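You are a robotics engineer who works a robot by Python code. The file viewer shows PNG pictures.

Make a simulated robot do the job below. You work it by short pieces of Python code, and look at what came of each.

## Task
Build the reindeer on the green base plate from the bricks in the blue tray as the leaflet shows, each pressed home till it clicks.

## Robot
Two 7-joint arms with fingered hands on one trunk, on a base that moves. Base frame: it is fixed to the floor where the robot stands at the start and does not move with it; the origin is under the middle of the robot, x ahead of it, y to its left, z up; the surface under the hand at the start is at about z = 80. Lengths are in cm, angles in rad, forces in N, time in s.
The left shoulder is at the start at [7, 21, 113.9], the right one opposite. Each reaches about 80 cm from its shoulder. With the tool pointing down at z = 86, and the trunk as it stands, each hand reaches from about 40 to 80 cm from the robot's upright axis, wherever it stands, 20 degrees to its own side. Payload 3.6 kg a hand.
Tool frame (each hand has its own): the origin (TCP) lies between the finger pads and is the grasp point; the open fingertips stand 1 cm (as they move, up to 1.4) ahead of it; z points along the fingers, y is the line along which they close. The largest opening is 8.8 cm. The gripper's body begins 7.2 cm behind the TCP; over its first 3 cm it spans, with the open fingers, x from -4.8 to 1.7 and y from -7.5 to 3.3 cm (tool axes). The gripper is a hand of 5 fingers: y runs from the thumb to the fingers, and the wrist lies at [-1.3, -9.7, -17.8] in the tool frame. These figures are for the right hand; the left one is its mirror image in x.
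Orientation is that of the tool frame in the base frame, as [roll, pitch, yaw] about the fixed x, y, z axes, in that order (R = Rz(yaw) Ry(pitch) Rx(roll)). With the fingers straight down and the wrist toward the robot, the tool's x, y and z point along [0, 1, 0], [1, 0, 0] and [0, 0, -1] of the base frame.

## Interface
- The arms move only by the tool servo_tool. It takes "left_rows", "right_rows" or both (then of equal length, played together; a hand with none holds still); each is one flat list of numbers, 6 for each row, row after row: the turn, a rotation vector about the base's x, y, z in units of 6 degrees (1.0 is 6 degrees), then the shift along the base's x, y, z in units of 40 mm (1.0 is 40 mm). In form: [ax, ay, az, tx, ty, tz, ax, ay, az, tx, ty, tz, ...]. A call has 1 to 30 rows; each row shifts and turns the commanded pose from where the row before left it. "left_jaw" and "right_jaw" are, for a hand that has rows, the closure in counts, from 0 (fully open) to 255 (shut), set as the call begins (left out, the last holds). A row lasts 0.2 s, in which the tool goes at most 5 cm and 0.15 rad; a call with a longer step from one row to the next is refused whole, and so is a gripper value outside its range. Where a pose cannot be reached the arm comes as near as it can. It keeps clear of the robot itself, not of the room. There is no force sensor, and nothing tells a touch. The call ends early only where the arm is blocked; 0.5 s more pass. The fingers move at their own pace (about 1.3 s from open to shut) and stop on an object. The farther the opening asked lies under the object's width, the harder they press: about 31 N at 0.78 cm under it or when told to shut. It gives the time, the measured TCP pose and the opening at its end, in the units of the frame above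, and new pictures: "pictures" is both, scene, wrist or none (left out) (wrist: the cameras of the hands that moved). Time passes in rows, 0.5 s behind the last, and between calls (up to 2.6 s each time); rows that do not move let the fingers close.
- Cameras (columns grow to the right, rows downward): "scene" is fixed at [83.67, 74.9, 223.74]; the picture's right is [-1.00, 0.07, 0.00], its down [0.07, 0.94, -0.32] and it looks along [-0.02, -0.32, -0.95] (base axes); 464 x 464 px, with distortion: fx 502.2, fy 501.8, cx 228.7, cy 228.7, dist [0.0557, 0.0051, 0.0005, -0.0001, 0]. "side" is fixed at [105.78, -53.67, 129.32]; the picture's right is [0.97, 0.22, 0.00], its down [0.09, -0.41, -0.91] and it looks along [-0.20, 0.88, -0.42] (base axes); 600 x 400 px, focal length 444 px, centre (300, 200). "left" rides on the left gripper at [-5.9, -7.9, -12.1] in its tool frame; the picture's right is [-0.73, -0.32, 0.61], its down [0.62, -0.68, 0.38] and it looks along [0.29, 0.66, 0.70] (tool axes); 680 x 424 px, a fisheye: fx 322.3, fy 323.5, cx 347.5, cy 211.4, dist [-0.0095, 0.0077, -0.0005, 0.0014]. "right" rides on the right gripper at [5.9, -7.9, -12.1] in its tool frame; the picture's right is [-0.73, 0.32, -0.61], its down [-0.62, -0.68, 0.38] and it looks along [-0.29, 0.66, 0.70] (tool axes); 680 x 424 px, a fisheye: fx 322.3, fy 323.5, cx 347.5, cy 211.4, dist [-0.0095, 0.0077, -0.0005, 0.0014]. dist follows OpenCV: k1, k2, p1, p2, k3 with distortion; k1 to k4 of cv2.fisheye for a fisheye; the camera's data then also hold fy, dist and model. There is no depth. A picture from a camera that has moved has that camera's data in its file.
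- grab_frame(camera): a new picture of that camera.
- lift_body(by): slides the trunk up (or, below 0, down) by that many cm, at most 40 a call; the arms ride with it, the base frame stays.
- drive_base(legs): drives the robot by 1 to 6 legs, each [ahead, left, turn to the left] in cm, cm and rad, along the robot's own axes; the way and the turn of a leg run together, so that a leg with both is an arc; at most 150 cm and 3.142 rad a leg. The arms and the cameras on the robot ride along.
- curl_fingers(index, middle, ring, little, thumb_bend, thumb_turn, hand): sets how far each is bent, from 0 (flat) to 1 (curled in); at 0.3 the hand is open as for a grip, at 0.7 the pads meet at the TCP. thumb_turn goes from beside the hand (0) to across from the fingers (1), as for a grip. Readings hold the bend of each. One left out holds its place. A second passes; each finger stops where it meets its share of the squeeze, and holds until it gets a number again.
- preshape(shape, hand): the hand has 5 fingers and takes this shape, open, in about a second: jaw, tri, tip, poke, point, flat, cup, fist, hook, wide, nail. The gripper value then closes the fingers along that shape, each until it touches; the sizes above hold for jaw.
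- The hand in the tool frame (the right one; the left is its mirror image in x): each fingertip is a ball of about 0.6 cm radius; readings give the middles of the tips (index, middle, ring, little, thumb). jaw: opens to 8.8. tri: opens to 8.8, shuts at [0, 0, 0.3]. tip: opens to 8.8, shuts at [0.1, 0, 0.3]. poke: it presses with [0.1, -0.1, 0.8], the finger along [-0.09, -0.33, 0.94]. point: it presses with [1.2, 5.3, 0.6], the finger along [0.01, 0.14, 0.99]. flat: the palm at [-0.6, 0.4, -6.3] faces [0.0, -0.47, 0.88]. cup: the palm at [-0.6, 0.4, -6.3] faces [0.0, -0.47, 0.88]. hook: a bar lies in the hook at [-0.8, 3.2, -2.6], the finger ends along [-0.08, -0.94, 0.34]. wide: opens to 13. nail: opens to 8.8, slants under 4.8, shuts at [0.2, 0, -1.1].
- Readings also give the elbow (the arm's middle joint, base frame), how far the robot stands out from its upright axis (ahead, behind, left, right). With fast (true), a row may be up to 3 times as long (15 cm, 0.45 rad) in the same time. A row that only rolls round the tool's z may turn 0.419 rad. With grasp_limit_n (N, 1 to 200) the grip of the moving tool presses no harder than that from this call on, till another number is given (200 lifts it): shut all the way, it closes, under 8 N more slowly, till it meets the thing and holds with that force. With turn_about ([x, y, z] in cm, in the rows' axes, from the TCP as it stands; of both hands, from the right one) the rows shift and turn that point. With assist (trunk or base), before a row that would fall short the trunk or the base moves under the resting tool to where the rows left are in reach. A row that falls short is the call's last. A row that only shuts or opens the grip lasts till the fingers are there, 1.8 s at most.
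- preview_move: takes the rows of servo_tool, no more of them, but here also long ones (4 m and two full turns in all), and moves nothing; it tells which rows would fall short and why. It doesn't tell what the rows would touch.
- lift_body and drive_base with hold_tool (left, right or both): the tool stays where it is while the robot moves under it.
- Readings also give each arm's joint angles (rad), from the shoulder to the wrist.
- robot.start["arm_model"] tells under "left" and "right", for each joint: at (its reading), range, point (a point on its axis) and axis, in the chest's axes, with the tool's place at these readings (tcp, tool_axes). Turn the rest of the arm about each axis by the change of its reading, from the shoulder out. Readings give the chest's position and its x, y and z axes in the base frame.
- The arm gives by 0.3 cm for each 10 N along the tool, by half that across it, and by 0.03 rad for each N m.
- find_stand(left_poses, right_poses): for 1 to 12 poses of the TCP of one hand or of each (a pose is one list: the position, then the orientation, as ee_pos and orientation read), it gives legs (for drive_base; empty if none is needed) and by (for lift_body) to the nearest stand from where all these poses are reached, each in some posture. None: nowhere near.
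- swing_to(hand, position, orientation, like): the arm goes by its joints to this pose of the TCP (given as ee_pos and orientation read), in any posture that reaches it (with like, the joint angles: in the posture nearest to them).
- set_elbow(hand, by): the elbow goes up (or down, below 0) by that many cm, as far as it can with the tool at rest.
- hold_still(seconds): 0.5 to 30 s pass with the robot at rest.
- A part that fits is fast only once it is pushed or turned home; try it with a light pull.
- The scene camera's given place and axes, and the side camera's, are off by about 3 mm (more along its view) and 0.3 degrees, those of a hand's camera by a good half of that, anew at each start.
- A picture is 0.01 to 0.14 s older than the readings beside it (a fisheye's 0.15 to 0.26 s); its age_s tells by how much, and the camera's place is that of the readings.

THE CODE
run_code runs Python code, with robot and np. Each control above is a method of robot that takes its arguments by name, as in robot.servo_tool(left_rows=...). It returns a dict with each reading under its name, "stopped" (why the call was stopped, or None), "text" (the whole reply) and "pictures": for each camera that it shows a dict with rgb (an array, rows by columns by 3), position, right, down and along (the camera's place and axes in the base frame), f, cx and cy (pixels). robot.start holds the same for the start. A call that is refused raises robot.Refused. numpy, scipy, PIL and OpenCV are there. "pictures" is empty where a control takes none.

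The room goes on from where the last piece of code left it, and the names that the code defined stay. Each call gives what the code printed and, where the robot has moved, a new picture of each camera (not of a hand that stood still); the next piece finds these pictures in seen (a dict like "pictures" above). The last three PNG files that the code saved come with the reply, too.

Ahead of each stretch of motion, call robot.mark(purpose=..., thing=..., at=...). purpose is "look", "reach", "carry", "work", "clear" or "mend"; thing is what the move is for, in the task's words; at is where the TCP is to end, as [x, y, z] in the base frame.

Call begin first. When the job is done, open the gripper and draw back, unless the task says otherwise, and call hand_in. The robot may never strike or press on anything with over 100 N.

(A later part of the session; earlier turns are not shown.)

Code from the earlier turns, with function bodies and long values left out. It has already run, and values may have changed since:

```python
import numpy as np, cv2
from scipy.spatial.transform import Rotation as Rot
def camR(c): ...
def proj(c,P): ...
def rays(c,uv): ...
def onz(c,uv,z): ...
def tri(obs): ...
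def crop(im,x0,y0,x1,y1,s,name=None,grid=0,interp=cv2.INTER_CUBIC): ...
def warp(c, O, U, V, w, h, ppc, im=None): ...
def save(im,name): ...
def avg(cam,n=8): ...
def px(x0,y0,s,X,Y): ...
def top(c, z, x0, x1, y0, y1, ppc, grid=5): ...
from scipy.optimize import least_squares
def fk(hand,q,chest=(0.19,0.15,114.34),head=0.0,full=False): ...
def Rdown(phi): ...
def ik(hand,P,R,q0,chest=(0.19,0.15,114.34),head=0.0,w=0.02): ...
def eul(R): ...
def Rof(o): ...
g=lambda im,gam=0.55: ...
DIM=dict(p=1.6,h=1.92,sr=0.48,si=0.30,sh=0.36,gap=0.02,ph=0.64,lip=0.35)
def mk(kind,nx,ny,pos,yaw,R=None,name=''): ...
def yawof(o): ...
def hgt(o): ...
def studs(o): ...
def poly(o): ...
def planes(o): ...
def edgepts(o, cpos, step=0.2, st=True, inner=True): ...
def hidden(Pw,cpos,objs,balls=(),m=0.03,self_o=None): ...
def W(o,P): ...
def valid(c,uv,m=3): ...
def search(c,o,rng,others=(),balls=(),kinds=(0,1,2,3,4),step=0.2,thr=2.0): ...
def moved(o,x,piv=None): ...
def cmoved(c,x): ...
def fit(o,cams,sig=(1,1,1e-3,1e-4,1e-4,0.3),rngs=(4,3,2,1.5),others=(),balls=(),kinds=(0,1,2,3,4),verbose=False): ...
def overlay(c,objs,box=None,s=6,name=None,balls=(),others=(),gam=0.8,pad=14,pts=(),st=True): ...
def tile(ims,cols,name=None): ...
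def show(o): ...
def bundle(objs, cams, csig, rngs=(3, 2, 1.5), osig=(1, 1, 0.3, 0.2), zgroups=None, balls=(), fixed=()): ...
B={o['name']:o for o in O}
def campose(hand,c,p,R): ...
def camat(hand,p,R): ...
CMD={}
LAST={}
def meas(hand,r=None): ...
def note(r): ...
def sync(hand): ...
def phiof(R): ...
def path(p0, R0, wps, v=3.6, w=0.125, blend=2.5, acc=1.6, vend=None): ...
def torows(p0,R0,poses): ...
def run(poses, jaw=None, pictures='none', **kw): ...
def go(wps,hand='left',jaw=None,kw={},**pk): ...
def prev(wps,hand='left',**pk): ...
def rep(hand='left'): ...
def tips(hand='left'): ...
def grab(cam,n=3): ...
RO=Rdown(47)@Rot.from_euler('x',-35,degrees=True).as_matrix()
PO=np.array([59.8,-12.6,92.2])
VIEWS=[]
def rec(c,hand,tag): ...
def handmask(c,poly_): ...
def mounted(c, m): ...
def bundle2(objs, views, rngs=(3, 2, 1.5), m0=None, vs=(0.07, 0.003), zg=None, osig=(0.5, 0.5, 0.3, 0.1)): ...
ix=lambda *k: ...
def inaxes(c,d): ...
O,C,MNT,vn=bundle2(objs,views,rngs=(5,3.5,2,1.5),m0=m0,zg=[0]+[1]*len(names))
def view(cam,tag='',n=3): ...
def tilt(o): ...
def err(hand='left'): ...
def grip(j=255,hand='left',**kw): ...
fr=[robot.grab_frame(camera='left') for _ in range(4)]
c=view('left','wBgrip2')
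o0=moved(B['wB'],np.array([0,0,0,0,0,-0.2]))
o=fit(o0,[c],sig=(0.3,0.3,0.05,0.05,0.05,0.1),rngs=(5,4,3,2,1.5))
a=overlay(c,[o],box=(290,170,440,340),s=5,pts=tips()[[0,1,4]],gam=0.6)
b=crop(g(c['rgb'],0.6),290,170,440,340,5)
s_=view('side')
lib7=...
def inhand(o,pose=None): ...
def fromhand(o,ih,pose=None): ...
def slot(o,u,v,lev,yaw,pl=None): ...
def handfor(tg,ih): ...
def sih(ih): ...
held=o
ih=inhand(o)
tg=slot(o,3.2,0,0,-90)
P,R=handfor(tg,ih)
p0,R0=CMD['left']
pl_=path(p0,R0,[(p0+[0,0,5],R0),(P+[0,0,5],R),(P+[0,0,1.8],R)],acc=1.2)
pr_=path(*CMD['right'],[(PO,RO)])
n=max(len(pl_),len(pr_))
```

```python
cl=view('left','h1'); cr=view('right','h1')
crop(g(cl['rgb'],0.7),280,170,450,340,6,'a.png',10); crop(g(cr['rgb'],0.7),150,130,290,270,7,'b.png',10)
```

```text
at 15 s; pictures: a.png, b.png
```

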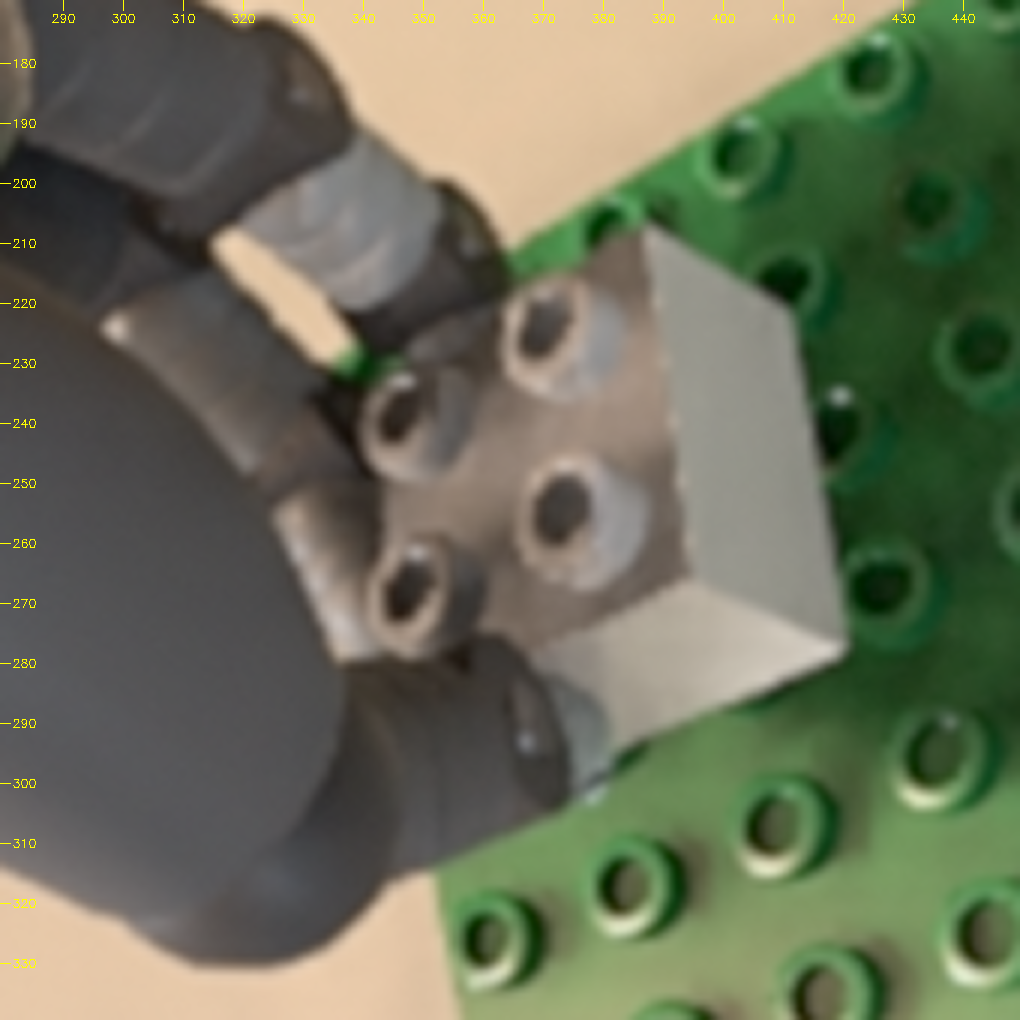

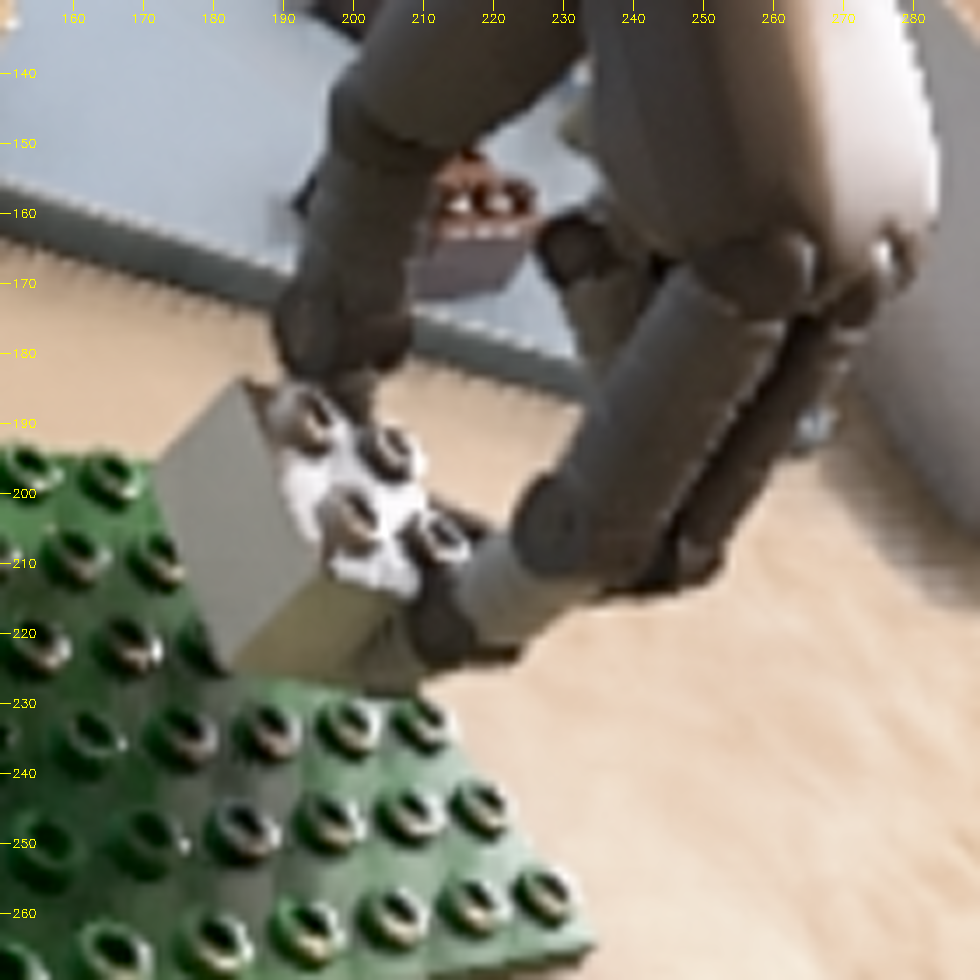

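```python
def pnp(o,obs):
    def f(x):
        p=moved(o,x); return np.concatenate([(proj(c,W(p,np.array(P,float)))-np.array(uv)).ravel() for c,P,uv in obs])
    s=least_squares(f,np.zeros(6)); return moved(o,s.x),np.abs(s.fun).mean()
def fitcam(c,objs,sig=(0.15,0.005),rngs=(4,2.5,1.5),others=(),balls=()):
    x=np.zeros(6); sg=np.array([sig[0]]*3+[sig[1]]*3)
    for rng in rngs:
        d=cmoved(c,x); M=[search(d,o,rng,[a for a in list(objs)+list(others) if a is not o],balls,c.get('kinds',(0,2,3))) for o in objs]
        if '_f' in d: c['_f']=d['_f']
        Pw=np.concatenate([W(o,m[0]) for o,m in zip(objs,M) if len(m[0])]); uv,n,w=[np.concatenate([m[k] for m in M]) for k in (1,2,3)]
        def f(z):
            e=((proj(cmoved(c,z*sg),Pw)-uv)*n).sum(1); s=rng*0.3
            return np.r_[np.sign(e)*s*np.sqrt(np.log1p((e/s)**2))*np.sqrt(w),z]
        x=least_squares(f,x/sg,method='lm').x*sg
    d=cmoved(c,x); d['dx']=x; d['res']=(len(Pw),round(float(np.median(np.abs(((proj(d,Pw)-uv)*n).sum(1)))),2)); return d
a=1.58;h=1.92;hs=h+0.45
Lp=[(a,-a,h),(a,-a,0),(-a,-a,h),(-a,-a,0),(.8,-.8,hs),(.8,.8,hs),(-.8,-.8,hs),(-.8,.8,hs)]
ul=[px(280,170,6,*p) for p in [(645,228),(790,310),(692,580),(848,648),(545,332),(400,412),(562,512),(405,592)]]
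ur=[px(150,130,7,*p) for p in [(330,570),(228,668),(245,380),(150,470),(357,512),(443,535),(312,412),(395,450)]]
o0=fromhand(held,ih)
o1,e=pnp(o0,[(cl,Lp,ul),(cr,Lp,ur)]); print(show(o1),e)
pl=fit(B['plate'],[cl,cr],sig=(0.3,0.3,0.1,1e-3,1e-3,0.05),others=[o1]); print(show(pl))
cl2=fitcam(cl,[pl],others=[o1]); cr2=fitcam(cr,[pl],others=[o1]); print(cl2['dx'].round(4),cl2['res'],cr2['dx'].round(4),cr2['res'])
o2=fit(o1,[cl2,cr2],sig=(0.3,0.3,0.3,0.1,0.1,0.1),rngs=(3,2,1.5)); print(show(o2)); print(sih(inhand(o2)))
overlay(cl2,[pl,o2],s=-1100,name='a.png',pts=tips()[[0,1,4]]); overlay(cr2,[pl,o2],s=-1100,name='b.png',pts=tips()[[0,1,4]])
```

```text
wB t=[61.859, 2.463, 82.196] rpy=[-7.8, 6.2, -78.69] [(124, 0.31)] 0.6017311964801646
plate t=[60.042, 1.71, 79.73] rpy=[-0.01, -0.01, 16.5] [(541, 0.58), (587, 0.25)]
[-0.0299  0.0885  0.0396 -0.0025 -0.0001  0.0016] (538, 0.38) [-0.0552 -0.0211  0.0828 -0.0022 -0.0016 -0.0006] (588, 0.27)
wB t=[61.851, 2.507, 82.228] rpy=[-8.19, 6.58, -78.68] [(127, 0.33), (130, 0.32)]
in hand t=[-1.123, -0.11, 1.382] rpy=[-10.1, 5.54, -17.31]
at 15 s; pictures: a.png, b.png
```

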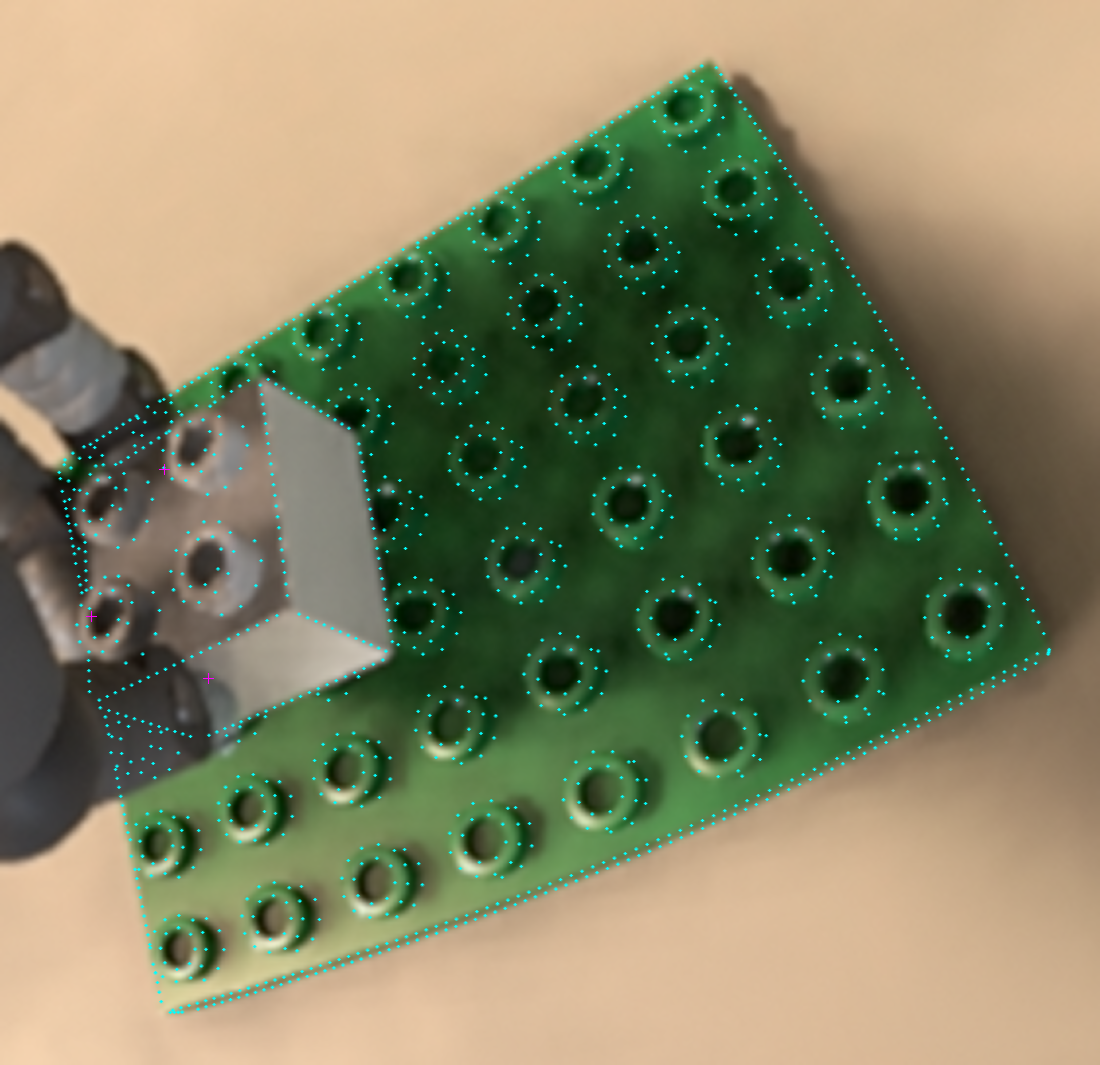

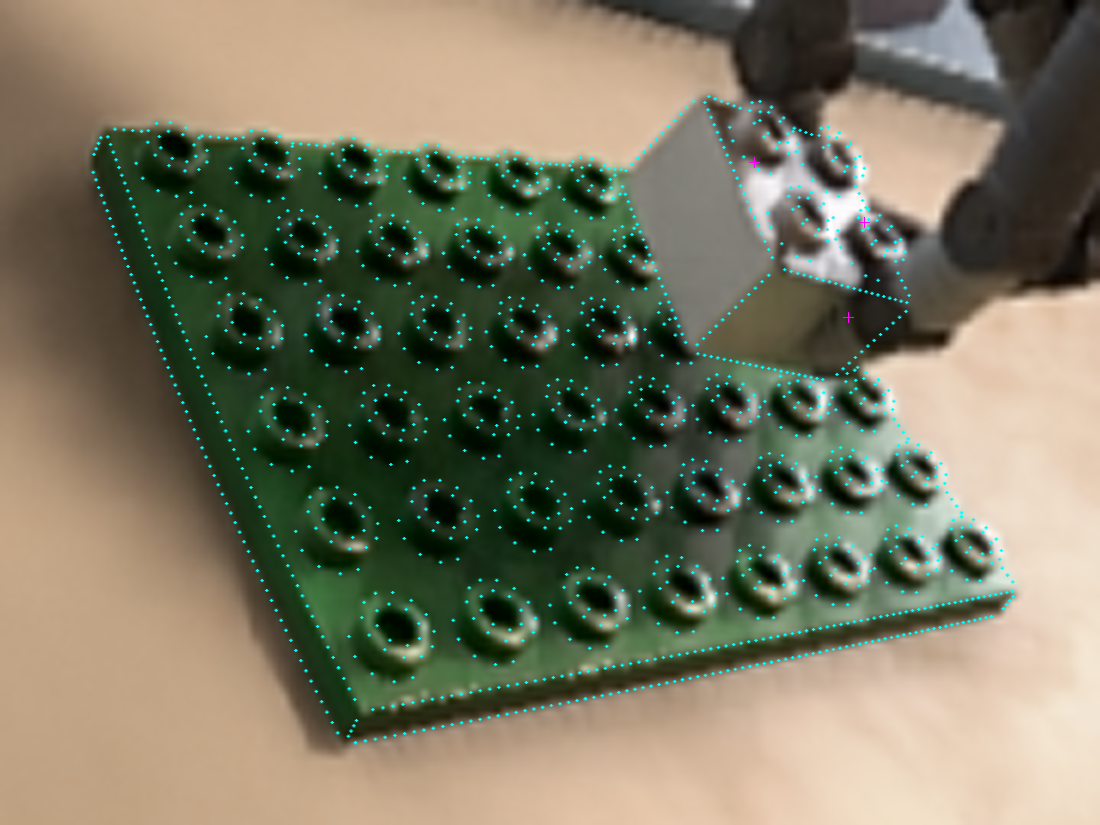

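```python
B['plate']=pl; held=o2; ih=inhand(o2)
p0,R0=CMD['left']; P1=p0+[0.8,0.1,-0.7]
robot.mark(purpose='mend',thing='white 2x2 brick',at=P1.tolist())
r=run({'left':path(p0,R0,[(P1,None)],acc=0.3)+[(P1,R0)]*2},{'left':255},grasp_limit_n=8); rep(); print(LAST['left_fingertips'],LAST['left_bend'])
```

```text
t 16.7 left pos [63.86  2.94 82.95] phi -61.6 err [-0.07  0.11  0.12] [-0.18 -0.09 -0.15] w 1.65 q [1.35, 0.94, -1.69, 1.61, 1.32, -0.65, 0.11] chest [2.6, 6.57, 114.4]
[[-0.75, 1.56, 0.4], [0.8, 0.74, 0.12], [2.07, -0.38, -5.53], [3.11, -0.38, -5.88], [-0.22, -1.78, 0.35]] [0.61, 0.7, 1.0, 1.0, 0.61, 1.0]
at 17 s; pictures: scene, left, side
```

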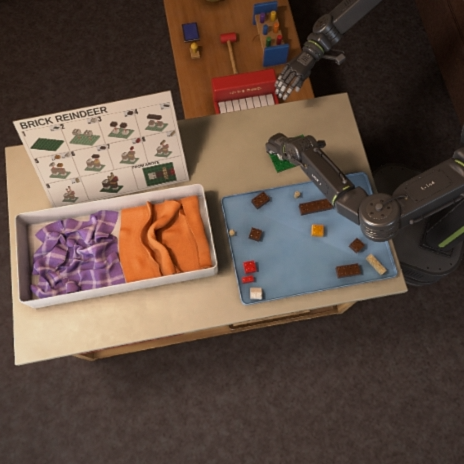

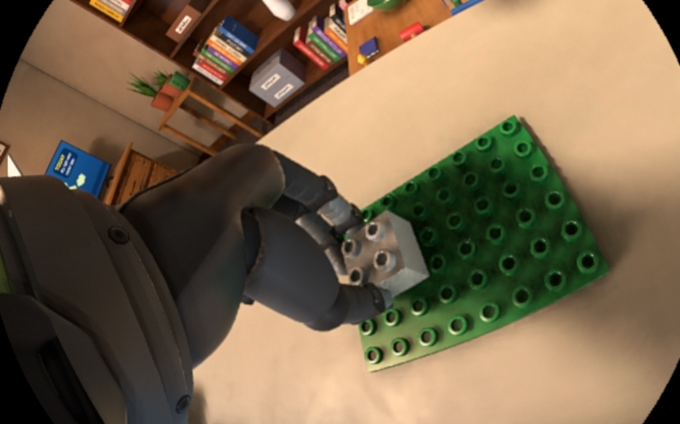

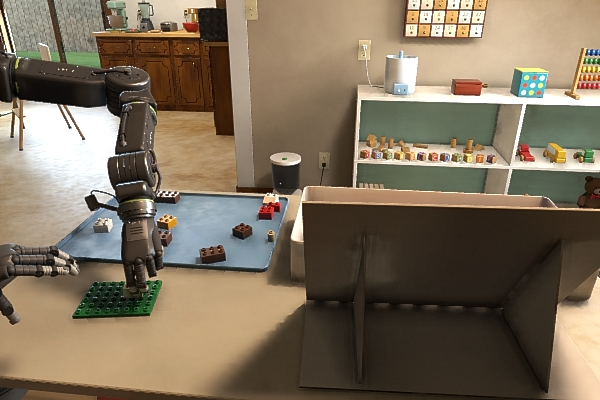

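```python
def fingerballs():
    p,R=meas('left'); T=np.array(LAST['left_fingertips']); out=[]
    for i,d in ((0,(0,0.55,-0.83)),(1,(0,0.55,-0.83)),(4,(0,-0.45,-0.9))):
        for s in np.arange(0,5,0.5): out.append((p+R@(T[i]+np.array(d)*s),0.75+0.1*s))
    return out
def measure(o,fixed=(),rngs=(5,3,2,1.5),sig=(0.3,0.3,0.3,0.1,0.1,0.1),n=2,pic=True,plate=True,tag=''):
    global cl,cr
    cl=view('left',tag,n); cr=view('right',tag,n); bl=fingerballs()
    cl['mask']=LM
    base=[B['plate']]+list(fixed)
    cl=fitcam(cl,base,others=[o],balls=bl); cr=fitcam(cr,base,others=[o],balls=bl)
    print('cams',cl['dx'].round(3),cl['res'],cr['dx'].round(3),cr['res'])
    o=fit(o,[cl,cr],sig=sig,rngs=rngs,others=base,balls=bl)
    if pic:
        a=overlay(cl,[o],s=-750,pts=tips()[[0,1,4]],others=base,balls=bl,pad=30,gam=0.7); b=overlay(cr,[o],s=-750,pts=tips()[[0,1,4]],others=base,balls=bl,pad=22,gam=0.7); tile([a,b],2,'a.png')
    return o
LM=handmask(dict(rgb=cl['rgb']),[(0,170),(115,195),(230,138),(285,143),(335,178),(300,222),(330,255),(340,285),(340,330),(300,332),(240,305),(215,360),(195,424),(0,424)])['mask']
def offs(o,tg):
    d=B['plate']['R'].T@(o['t']-tg['t']); r_=np.degrees(B['plate']['R'].T@Rot.from_matrix(o['R']@tg['R'].T).as_rotvec())
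    print('off uvz',d.round(3),'rot',r_.round(2),o.get('info','')); return d,r_
o=measure(fromhand(held,ih),rngs=(8,6,4,3,2,1.5)); tg=slot(o,3.2,0,0,-90); offs(o,tg); print(sih(inhand(o)))
print(((tips()[[0,1,4]]-o['t'])@o['R']).round(2))
```

```text
cams [-0.014 -0.001  0.072 -0.002 -0.     0.   ] (423, 0.44) [ 0.003 -0.181  0.11  -0.003 -0.002 -0.002] (587, 0.25)
off uvz [-0.324  0.085  0.986] rot [3.01 6.5  2.94] [(95, 0.22), (108, 0.61)]
in hand t=[-1.17, -0.214, 1.553] rpy=[-8.44, 2.39, -9.26]
[[ 1.63  0.51  1.31]
 [ 0.56  1.86  1.75]
 [-1.75  0.51  1.22]]
at 17 s; pictures: a.png
```

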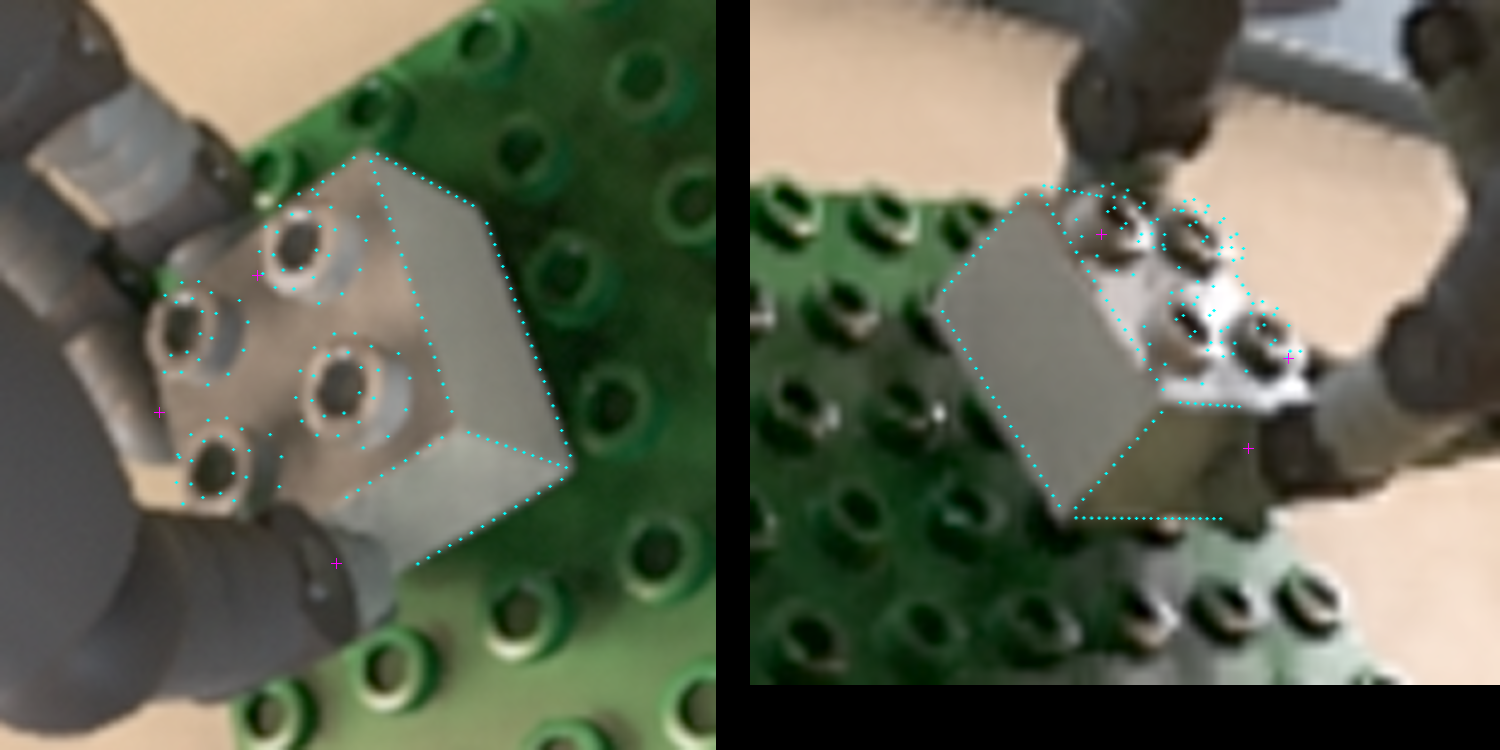

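```python
o=measure(o,rngs=(4,3,2,1.5)); offs(o,tg); print(sih(inhand(o)))
bl=fingerballs()
for c in (cl,cr):
    x=fit(o,[c],sig=(0.3,0.3,0.3,0.1,0.1,0.1),rngs=(3,2,1.5),others=[B['plate']],balls=bl); offs(x,tg); print(x['sd'].round(3))
overlay(cl,[B['plate']],s=-1100,name='b.png',others=[o],balls=bl); overlay(cr,[B['plate']],s=-1100,name='c.png',others=[o],balls=bl)
```

```text
cams [-0.014 -0.018  0.098 -0.001  0.001  0.   ] (419, 0.44) [ 0.016 -0.18   0.106 -0.003 -0.002 -0.002] (570, 0.24)
off uvz [-0.33   0.084  0.994] rot [3.09 6.47 2.94] [(96, 0.23), (108, 0.57)]
in hand t=[-1.175, -0.213, 1.545] rpy=[-8.41, 2.47, -9.26]
off uvz [-0.323  0.076  1.005] rot [2.67 6.31 3.09] [(95, 0.2)]
[0.04  0.036 0.078 0.012 0.011 0.007]
off uvz [-0.415  0.106  0.922] rot [1.94 6.18 3.77] [(110, 0.19)]
[0.105 0.142 0.102 0.016 0.019 0.019]
at 17 s; pictures: a.png, b.png, c.png
```

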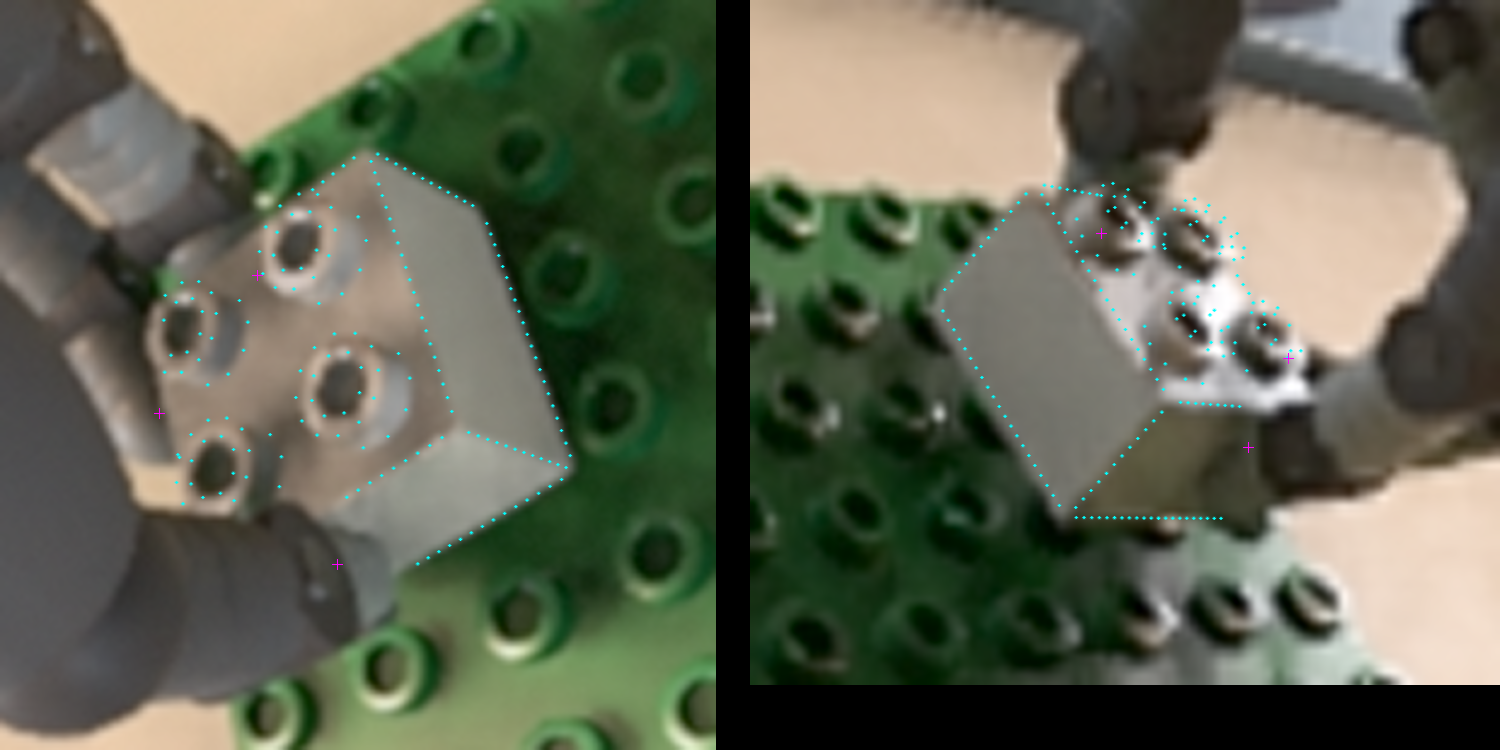

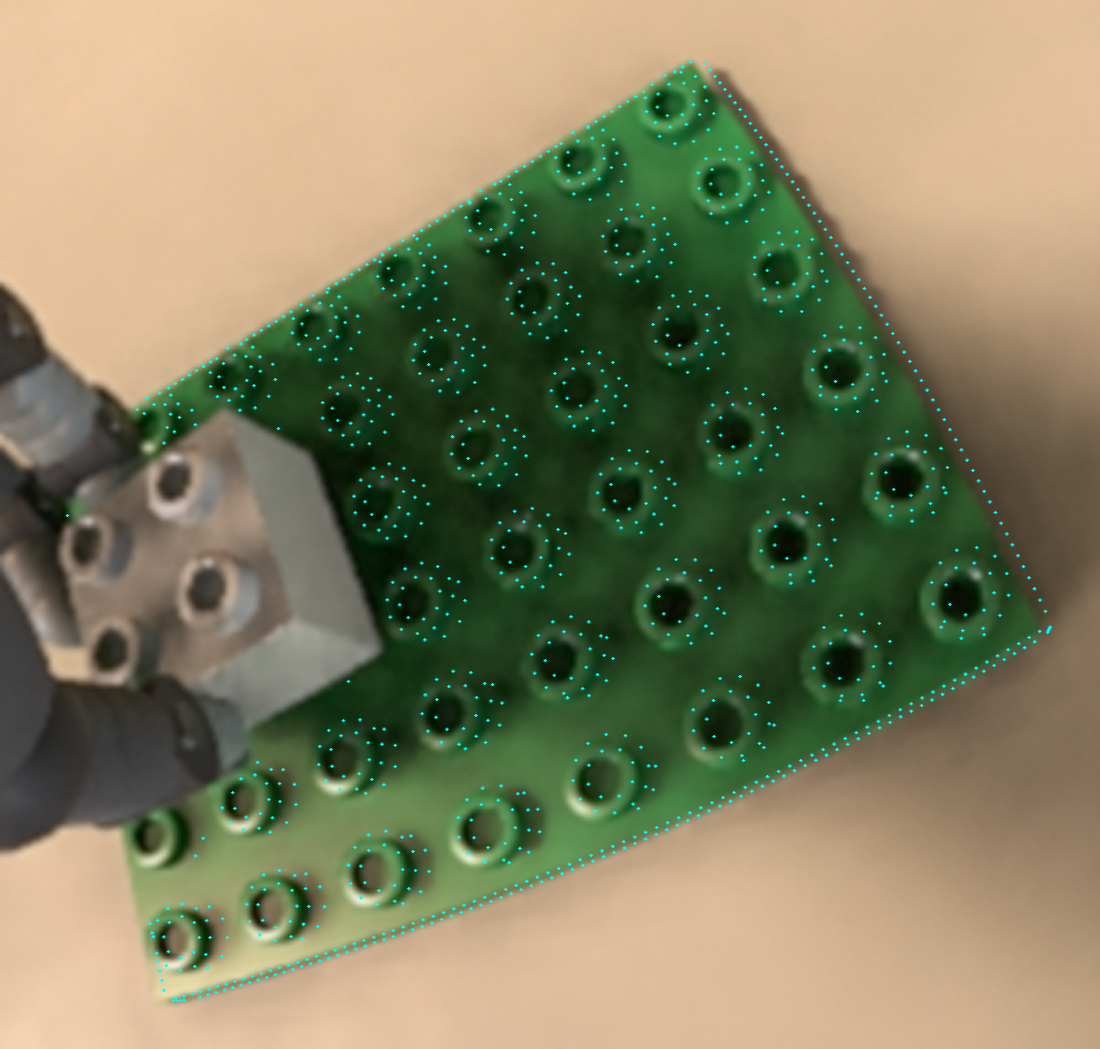

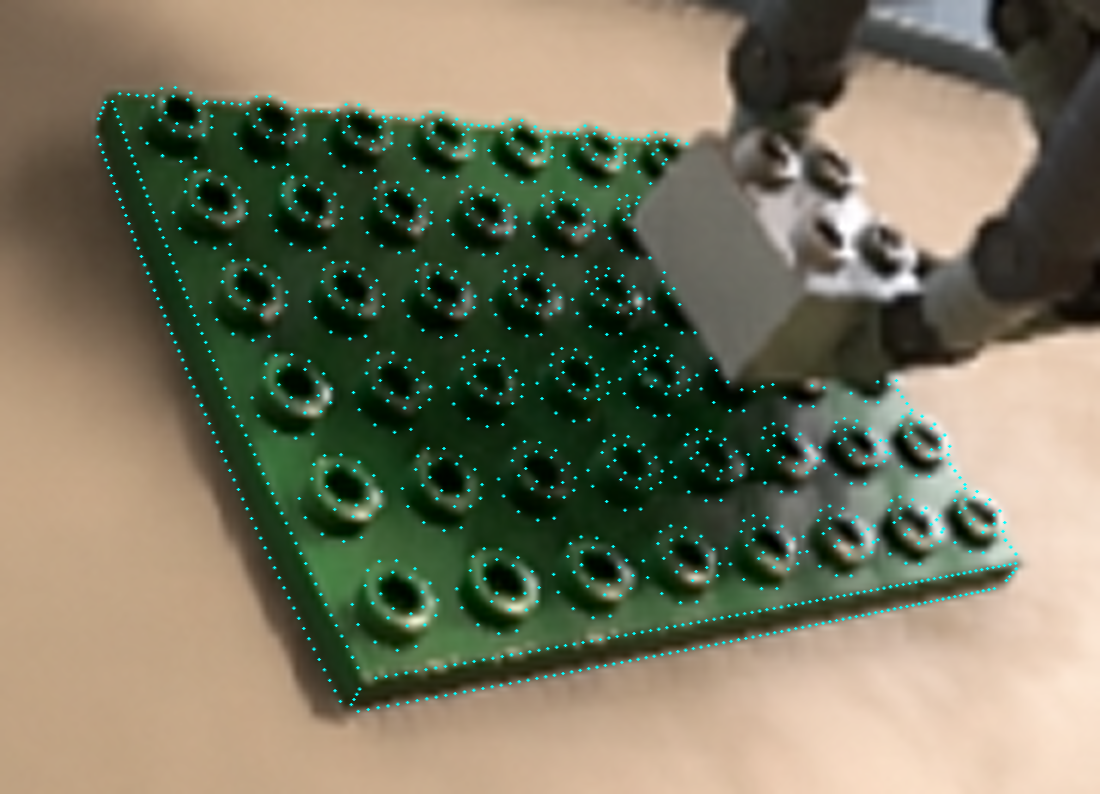

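```python
lib8=r'''
def gradimg(c):
    if '_g' not in c:
        f=cv2.GaussianBlur(np.ascontiguousarray(255*(np.clip(c['rgb'].astype(np.float32),0,255)/255)**0.7),(0,0),0.7)
        c['_g']=np.concatenate([cv2.Sobel(f,cv2.CV_32F,1,0,ksize=1),cv2.Sobel(f,cv2.CV_32F,0,1,ksize=1)],2)/2
    return c['_g']
def mpts(c,o,others=(),balls=(),kinds=(0,1,2,3),step=0.2):
    cp=np.asarray(c['position']); P,T,K=edgepts(o,cp,step); k=np.isin(K,kinds); P,T,K=P[k],T[k],K[k]
    Pw=W(o,P); uv=proj(c,Pw); ok=valid(c,uv,10)&~hidden(Pw,cp,[o]+[x for x in others if x is not o],balls,self_o=o)
    P,T,K,uv=P[ok],T[ok],K[ok],uv[ok]
    if not len(P): return P,uv,uv,K
    t=proj(c,W(o,P+T*0.02))-uv; t/=np.linalg.norm(t,axis=1,keepdims=True)+1e-9
    return P,uv,np.c_[-t[:,1],t[:,0]],K
def score(c,uv,n,K):
    G=gradimg(c); sh=uv.shape[:-1]; u=uv.reshape(-1,sh[-1],2).astype(np.float32)
    gx=cv2.remap(np.ascontiguousarray(G[...,:3]),u[...,0],u[...,1],cv2.INTER_LINEAR); gy=cv2.remap(np.ascontiguousarray(G[...,3:]),u[...,0],u[...,1],cv2.INTER_LINEAR)
    gn=gx*n[None,:,0,None]+gy*n[None,:,1,None]; gt=-gx*n[None,:,1,None]+gy*n[None,:,0,None]
    a=np.linalg.norm(gn,axis=2); b=np.linalg.norm(gt,axis=2); s=np.clip(a-b,-5,None); s=s/(np.abs(s)+6)
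    pol=gn.mean(2); s=np.where((K==2)[None],pol/(np.abs(pol)+6),s)
    return s.mean(1).reshape(sh[:-1])
def coarse(c,objs,others=(),balls=(),R=9):
    M=[mpts(c,o,[a for a in list(objs)+list(others) if a is not o],balls,c.get('kinds',(0,2,3))) for o in objs]
    uv,n,K=[np.concatenate([m[k] for m in M]) for k in (1,2,3)]; Pw=np.concatenate([W(o,m[0]) for o,m in zip(objs,M) if len(m[0])])
    ctr=Pw.mean(0); u0=proj(c,ctr)[0]; d=np.linalg.norm(ctr-c['position']); r0=rays(c,u0)[0]
    e1=(rays(c,u0+[1,0])[0]-r0)*d; e2=(rays(c,u0+[0,1])[0]-r0)*d
    J1=proj(c,Pw+e1)-uv; J2=proj(c,Pw+e2)-uv
    s=np.arange(-R,R+0.1,0.75); a,b=[x.ravel() for x in np.meshgrid(s,s)]
    S=score(c,uv[None]+a[:,None,None]*J1[None]+b[:,None,None]*J2[None],n,K); i=S.argmax()
    return a[i]*e1+b[i]*e2,float(S[i]),r0
def fitcam2(c,objs,others=(),balls=(),sig=(0.2,0.005)):
    d,s,_=coarse(c,objs,others,balls); c1=cmoved(c,np.r_[-d,0,0,0]); c2=fitcam(c1,objs,sig,(2.5,2,1.5,1.5),others,balls); c2['dx']=c2['dx']+np.r_[-d,0,0,0]; c2['score']=round(s,2); return c2
def fit2(o,cams,others=(),balls=(),R=9,sig=(0.3,0.3,0.3,0.1,0.1,0.1),rngs=(4,3,2,1.5)):
    A=np.diag(1e-4/np.array(sig[:3])**2*5); b=np.zeros(3)
    for c in cams:
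        d,s,r0=coarse(c,[o],others,balls,R); M=np.eye(3)-np.outer(r0,r0); A=A+M; b+=M@d
    o=moved(o,np.r_[np.linalg.solve(A,b),0,0,0])
    return fit(o,cams,sig=sig,rngs=rngs,others=others,balls=balls)
'''
open('lib8.py','w').write(lib8); exec(lib8)
# check polarity sign of inner circles
P_,uv_,n_,K_=mpts(cr,B['plate'],[o],bl,(2,)); ctrs=proj(cr,W(B['plate'],np.c_[studs(B['plate']),np.full(48,DIM['ph']+DIM['sh'])]))
dd=uv_[:,None]-ctrs[None]; i=np.linalg.norm(dd,axis=2).argmin(1); print('outward',np.mean((dd[np.arange(len(i)),i]*n_).sum(1)>0))
clr=mounted(cl['raw'],MNT['left']); clr['mask']=LM; clr['kinds']=(0,2,3)
cl=fitcam2(clr,[B['plate']],[o],bl); print(cl['dx'].round(3),cl['res'],cl['score'])
print(cl['raw']['position'],camat('left',*meas('left'))['position'],cr['raw']['position'],camat('right',*meas('right'))['position'])
for key,vals,kd in (('si',np.arange(0.24,0.36,0.02),(2,)),('sr',np.arange(0.38,0.54,0.02),(1,)),('ph',None,None)):
    if vals is None: continue
    old=DIM[key]; out=[]
    for v in vals:
        DIM[key]=v; out.append((round(v,2),[round(float(score(c,*[x[None] if j==0 else x for j,x in enumerate(mpts(c,B['plate'],[o],bl,kd)[1:])])[0]),3) for c in (cl,cr)]))
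    DIM[key]=old; print(key,out)
overlay(cl,[B['plate']],s=-1100,name='b.png',others=[o],balls=bl)
```

```text
outward 1.0
[-0.179 -0.053  0.075 -0.002 -0.001  0.   ] (495, 0.34) 0.69
Traceback (most recent call last):
  File "code30", line 46, in <module>
    print(cl['raw']['position'],camat('left',*meas('left'))['position'],cr['raw']['position'],camat('right',*meas('right'))['position'])
          ~~^^^^^^^
KeyError: 'raw'
at 17 s; pictures: none, as the robot has not moved
```

```python
print(VIEWS[-2]['raw']['position'],camat('left',*meas('left'))['position'],cr['raw']['position'],camat('right',*meas('right'))['position'])
for key,vals,kd in (('si',np.arange(0.22,0.36,0.02),(2,)),('sr',np.arange(0.38,0.54,0.02),(1,))):
    old=DIM[key]; out=[]
    for v in vals:
        DIM[key]=v; out.append((round(float(v),2),[round(float(score(c,*[x[None] if j==0 else x for j,x in enumerate(mpts(c,B['plate'],[o],bl,kd)[1:])])[0]),3) for c in (cl,cr)]))
    DIM[key]=old; print(key,out)
overlay(cl,[B['plate']],s=-1100,name='b.png',others=[o],balls=bl)
```

```text
[54.63  6.77 94.64] [54.61854991  6.84361689 94.71959963] [ 46.04 -18.29  97.39] [ 46.21683623 -18.32970552  97.53736627]
si [(0.22, [0.636, 0.766]), (0.24, [0.684, 0.757]), (0.26, [0.7, 0.75]), (0.28, [0.686, 0.728]), (0.3, [0.634, 0.7]), (0.32, [0.527, 0.644]), (0.34, [0.398, 0.553])]
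sr [(0.38, [0.367, 0.154]), (0.4, [0.33, 0.115]), (0.42, [0.403, 0.196]), (0.44, [0.467, 0.316]), (0.46, [0.497, 0.403]), (0.48, [0.489, 0.446]), (0.5, [0.449, 0.463]), (0.52, [0.378, 0.459]), (0.54, [0.3, 0.437])]
at 17 s; pictures: b.png
```

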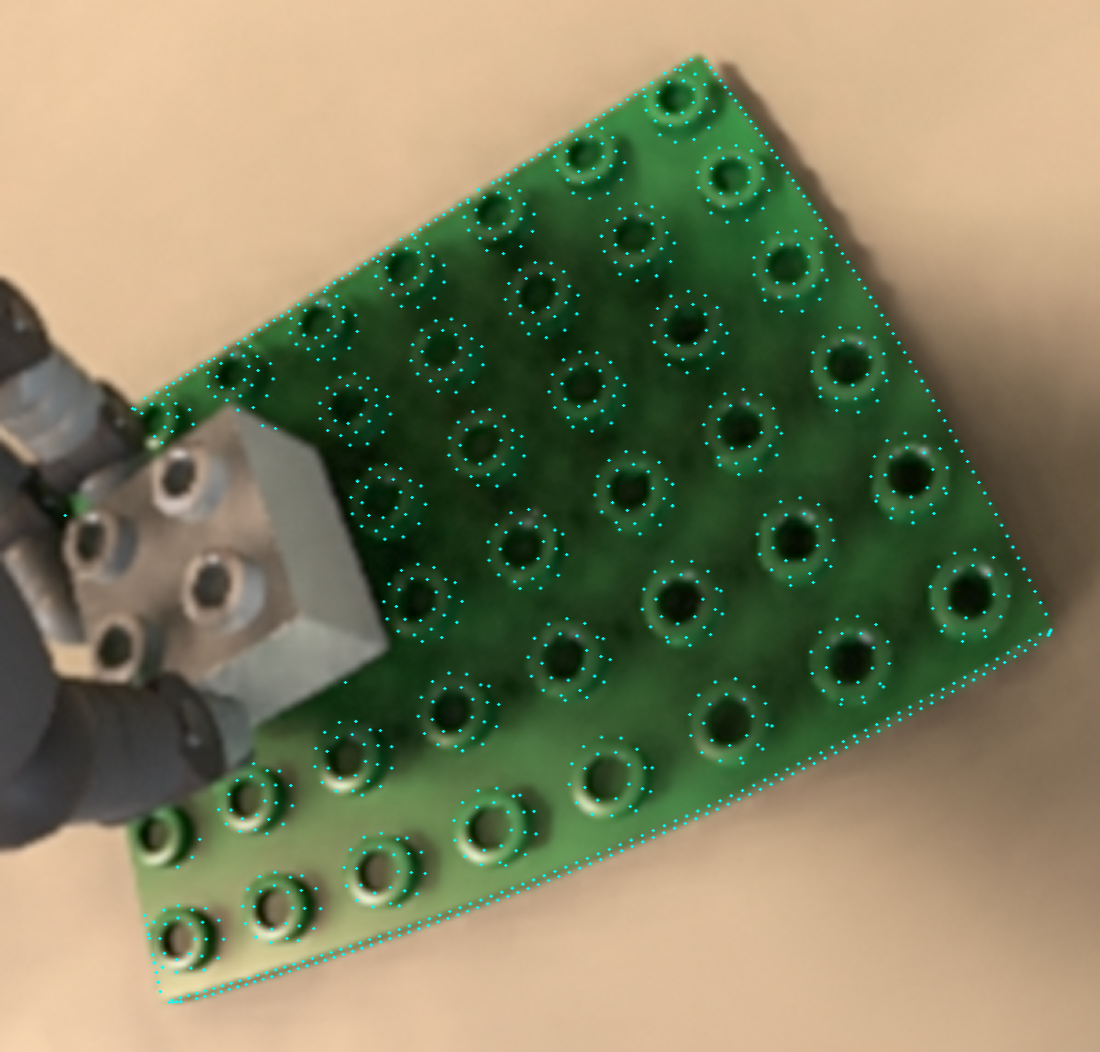

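```python
DIM['si']=0.265; DIM['sr']=0.47
def scr(c,ob,oth,kd): 
    m=mpts(c,ob,oth,bl,kd); return float(score(c,m[1][None],m[2],m[3])[0])
ztop=B['plate']['t'][2]+DIM['ph']
def setph(v):
    zt=B['plate']['t'][2]+DIM['ph']; DIM['ph']=v; B['plate']['t']=np.r_[B['plate']['t'][:2],zt-v]
for v in (0.36,0.4,0.44,0.48,0.52,0.56,0.6,0.64):
    setph(v); print('ph',v,[round(scr(c,B['plate'],[o],(3,)),3) for c in (cl,cr)])
setph(0.48)
for v in (0.32,0.36,0.4,0.44,0.48,0.52):
    DIM['sh']=v; cs=[fitcam(c,[B['plate']],(0.2,0.005),(2,1.5),[o],bl) for c in (cl,cr)]
    print('sh',v,[c['res'] for c in cs],[(round(scr(c,B['plate'],[o],(0,3)),3),round(scr(c,B['plate'],[o],(1,2)),3),round(scr(c,B['plate'],[o],(4,)) if 0 else 0,3)) for c in cs])
```

```text
ph 0.36 [0.646, 0.605]
ph 0.4 [0.641, 0.681]
ph 0.44 [0.658, 0.738]
ph 0.48 [0.694, 0.781]
ph 0.52 [0.72, 0.811]
ph 0.56 [0.739, 0.83]
ph 0.6 [0.751, 0.84]
ph 0.64 [0.757, 0.843]
sh 0.32 [(520, 0.33), (585, 0.42)] [(0.722, 0.579, 0), (0.78, 0.153, 0)]
sh 0.36 [(523, 0.26), (583, 0.41)] [(0.724, 0.586, 0), (0.759, 0.541, 0)]
sh 0.4 [(516, 0.24), (574, 0.31)] [(0.719, 0.592, 0), (0.765, 0.555, 0)]
sh 0.44 [(507, 0.23), (567, 0.26)] [(0.71, 0.593, 0), (0.772, 0.56, 0)]
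sh 0.48 [(498, 0.24), (565, 0.25)] [(0.705, 0.591, 0), (0.777, 0.557, 0)]
sh 0.52 [(496, 0.3), (565, 0.26)] [(0.701, 0.586, 0), (0.773, 0.546, 0)]
at 17 s; pictures: none, as the robot has not moved
```

```python
setph(0.64); DIM['sh']=0.45
def measure(o,fixed=(),rngs=(4,3,2,1.5),sig=(0.3,0.3,0.3,0.1,0.1,0.1),n=2,pic=True,tag='',R=9,hand=True,base=None):
    global cl,cr,bl
    cl=view('left',tag,n); cr=view('right',tag,n); bl=fingerballs()
    cl['mask']=LM
    al=[B['plate']]+list(fixed); base=al if base is None else base
    oth=[o]+[a for a in al if not any(a is b for b in base)]
    cl=fitcam2(cl,base,oth,bl); cr=fitcam2(cr,base,oth,bl)
    print('cams',cl['dx'].round(3),cl['res'],cl['score'],cr['dx'].round(3),cr['res'],cr['score'])
    if hand: o=moved(o,np.r_[cl['dx'][:3],0,0,0])
    o=fit2(o,[cl,cr],al,bl,R,sig,rngs)
    if pic:
        a=overlay(cl,[o],s=-750,pts=tips()[[0,1,4]],others=al,balls=bl,pad=30,gam=0.7); b=overlay(cr,[o],s=-750,pts=tips()[[0,1,4]],others=al,balls=bl,pad=22,gam=0.7); tile([a,b],2,'a.png')
    return o
o=measure(o); tg=slot(o,3.2,0,0,-90); offs(o,tg); print(sih(inhand(o)), o['sd'].round(3))
print(((tips()[[0,1,4]]-o['t'])@o['R']).round(2))
```

```text
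cams [-0.173 -0.084  0.079 -0.    -0.     0.001] (507, 0.27) 0.71 [ 0.072 -0.202  0.115 -0.003 -0.    -0.   ] (571, 0.19) 0.76
off uvz [-0.469  0.044  0.965] rot [1.76 6.21 3.17] [(105, 0.22), (110, 0.22)]
in hand t=[-1.321, -0.203, 1.569] rpy=[-8.18, 1.15, -8.91] [0.016 0.018 0.016 0.009 0.009 0.006]
[[ 1.63  0.66  1.31]
 [ 0.57  2.01  1.76]
 [-1.75  0.67  1.29]]
at 17 s; pictures: a.png
```

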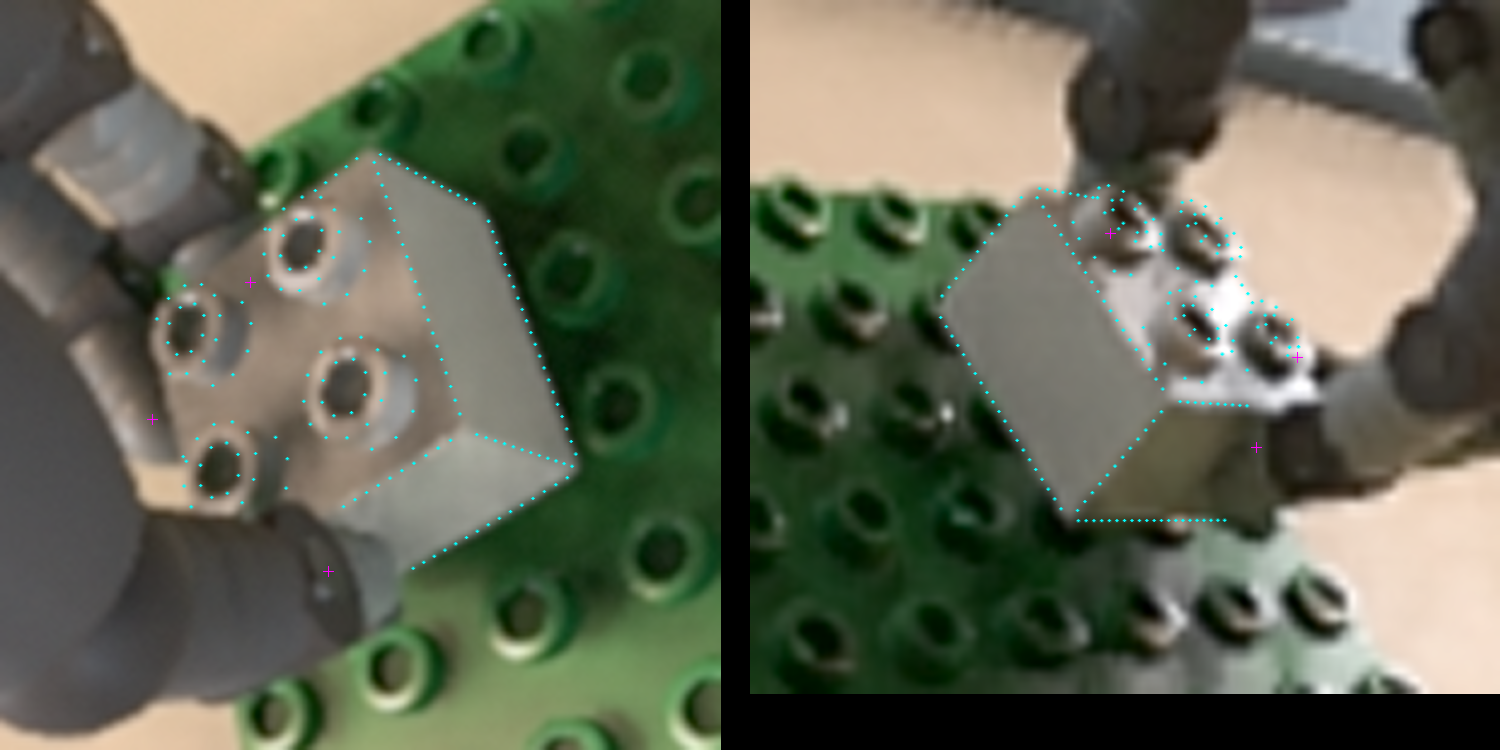

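```python
def corrected(o,tg,dz,gain=1.0,rgain=1.0):
    p,R=CMD['left']; dR=Rot.from_rotvec(Rot.from_matrix(tg['R']@o['R'].T).as_rotvec()*rgain).as_matrix()
    d=tg['t']-o['t']; d=np.r_[d[:2]*gain,d[2]+dz]
    return o['t']+d+dR@(p-o['t']), dR@R
def predict(o,p0R0):
    return fromhand(o,inhand(o,p0R0),CMD['left'])
robot.mark(purpose='carry',thing='white 2x2 brick',at=corrected(o,tg,0)[0].tolist())
old=CMD['left']; P,R=corrected(o,tg,0.6)
r=go([(P,R)],acc=0.8); rep(); print(LAST['left_fingertips'],LAST['left_bend'])
o_pred=predict(o,old)
```

```text
t 18.1 left pos [64.11  2.79 82.6 ] phi -64.7 err [-0.12 -0.06 -0.  ] [-0.28  0.12 -0.05] w 1.53 q [1.33, 0.96, -1.69, 1.66, 1.16, -0.59, 0.14] chest [2.6, 6.57, 114.4]
[[-0.8, 1.59, 0.48], [0.76, 0.89, 0.22], [2.13, -0.41, -5.41], [3.11, -0.38, -5.88], [0.04, -1.8, 0.31]] [0.6, 0.69, 1.0, 1.0, 0.61, 1.0]
at 18 s; pictures: scene, left, side
```

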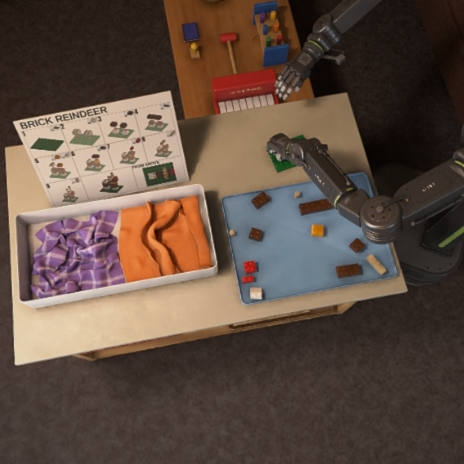

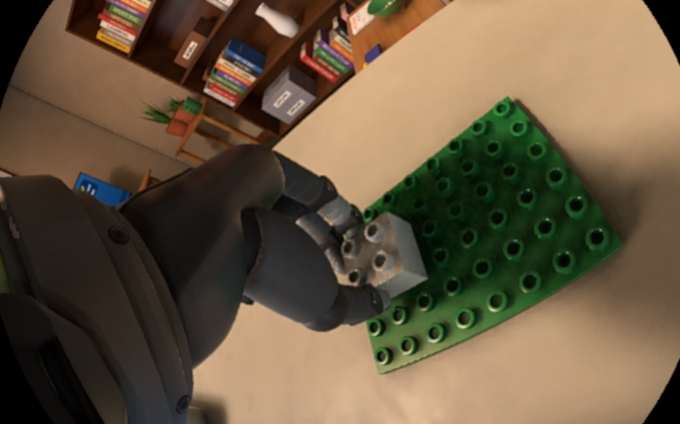

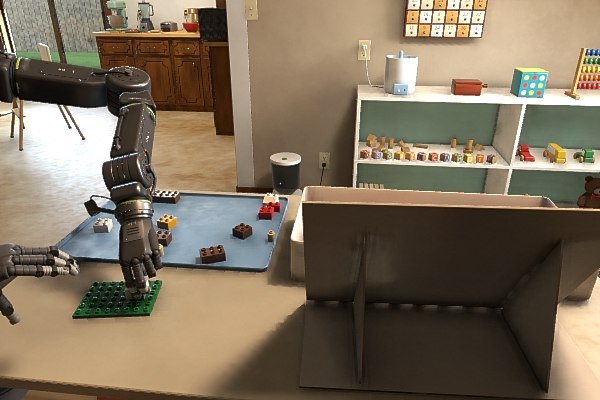

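```python
o=measure(o_pred,hand=False); offs(o,tg); print(sih(inhand(o)))
```

```text
cams [-0.178 -0.053  0.061 -0.001  0.005  0.001] (502, 0.2) 0.71 [ 0.073 -0.2    0.12  -0.003 -0.    -0.   ] (579, 0.19) 0.76
off uvz [ 0.007 -0.025  0.642] rot [ 0.37  0.64 -1.61] [(106, 0.2), (108, 0.19)]
in hand t=[-1.176, -0.314, 1.431] rpy=[-8.63, 1.31, -10.68]
at 18 s; pictures: a.png
```

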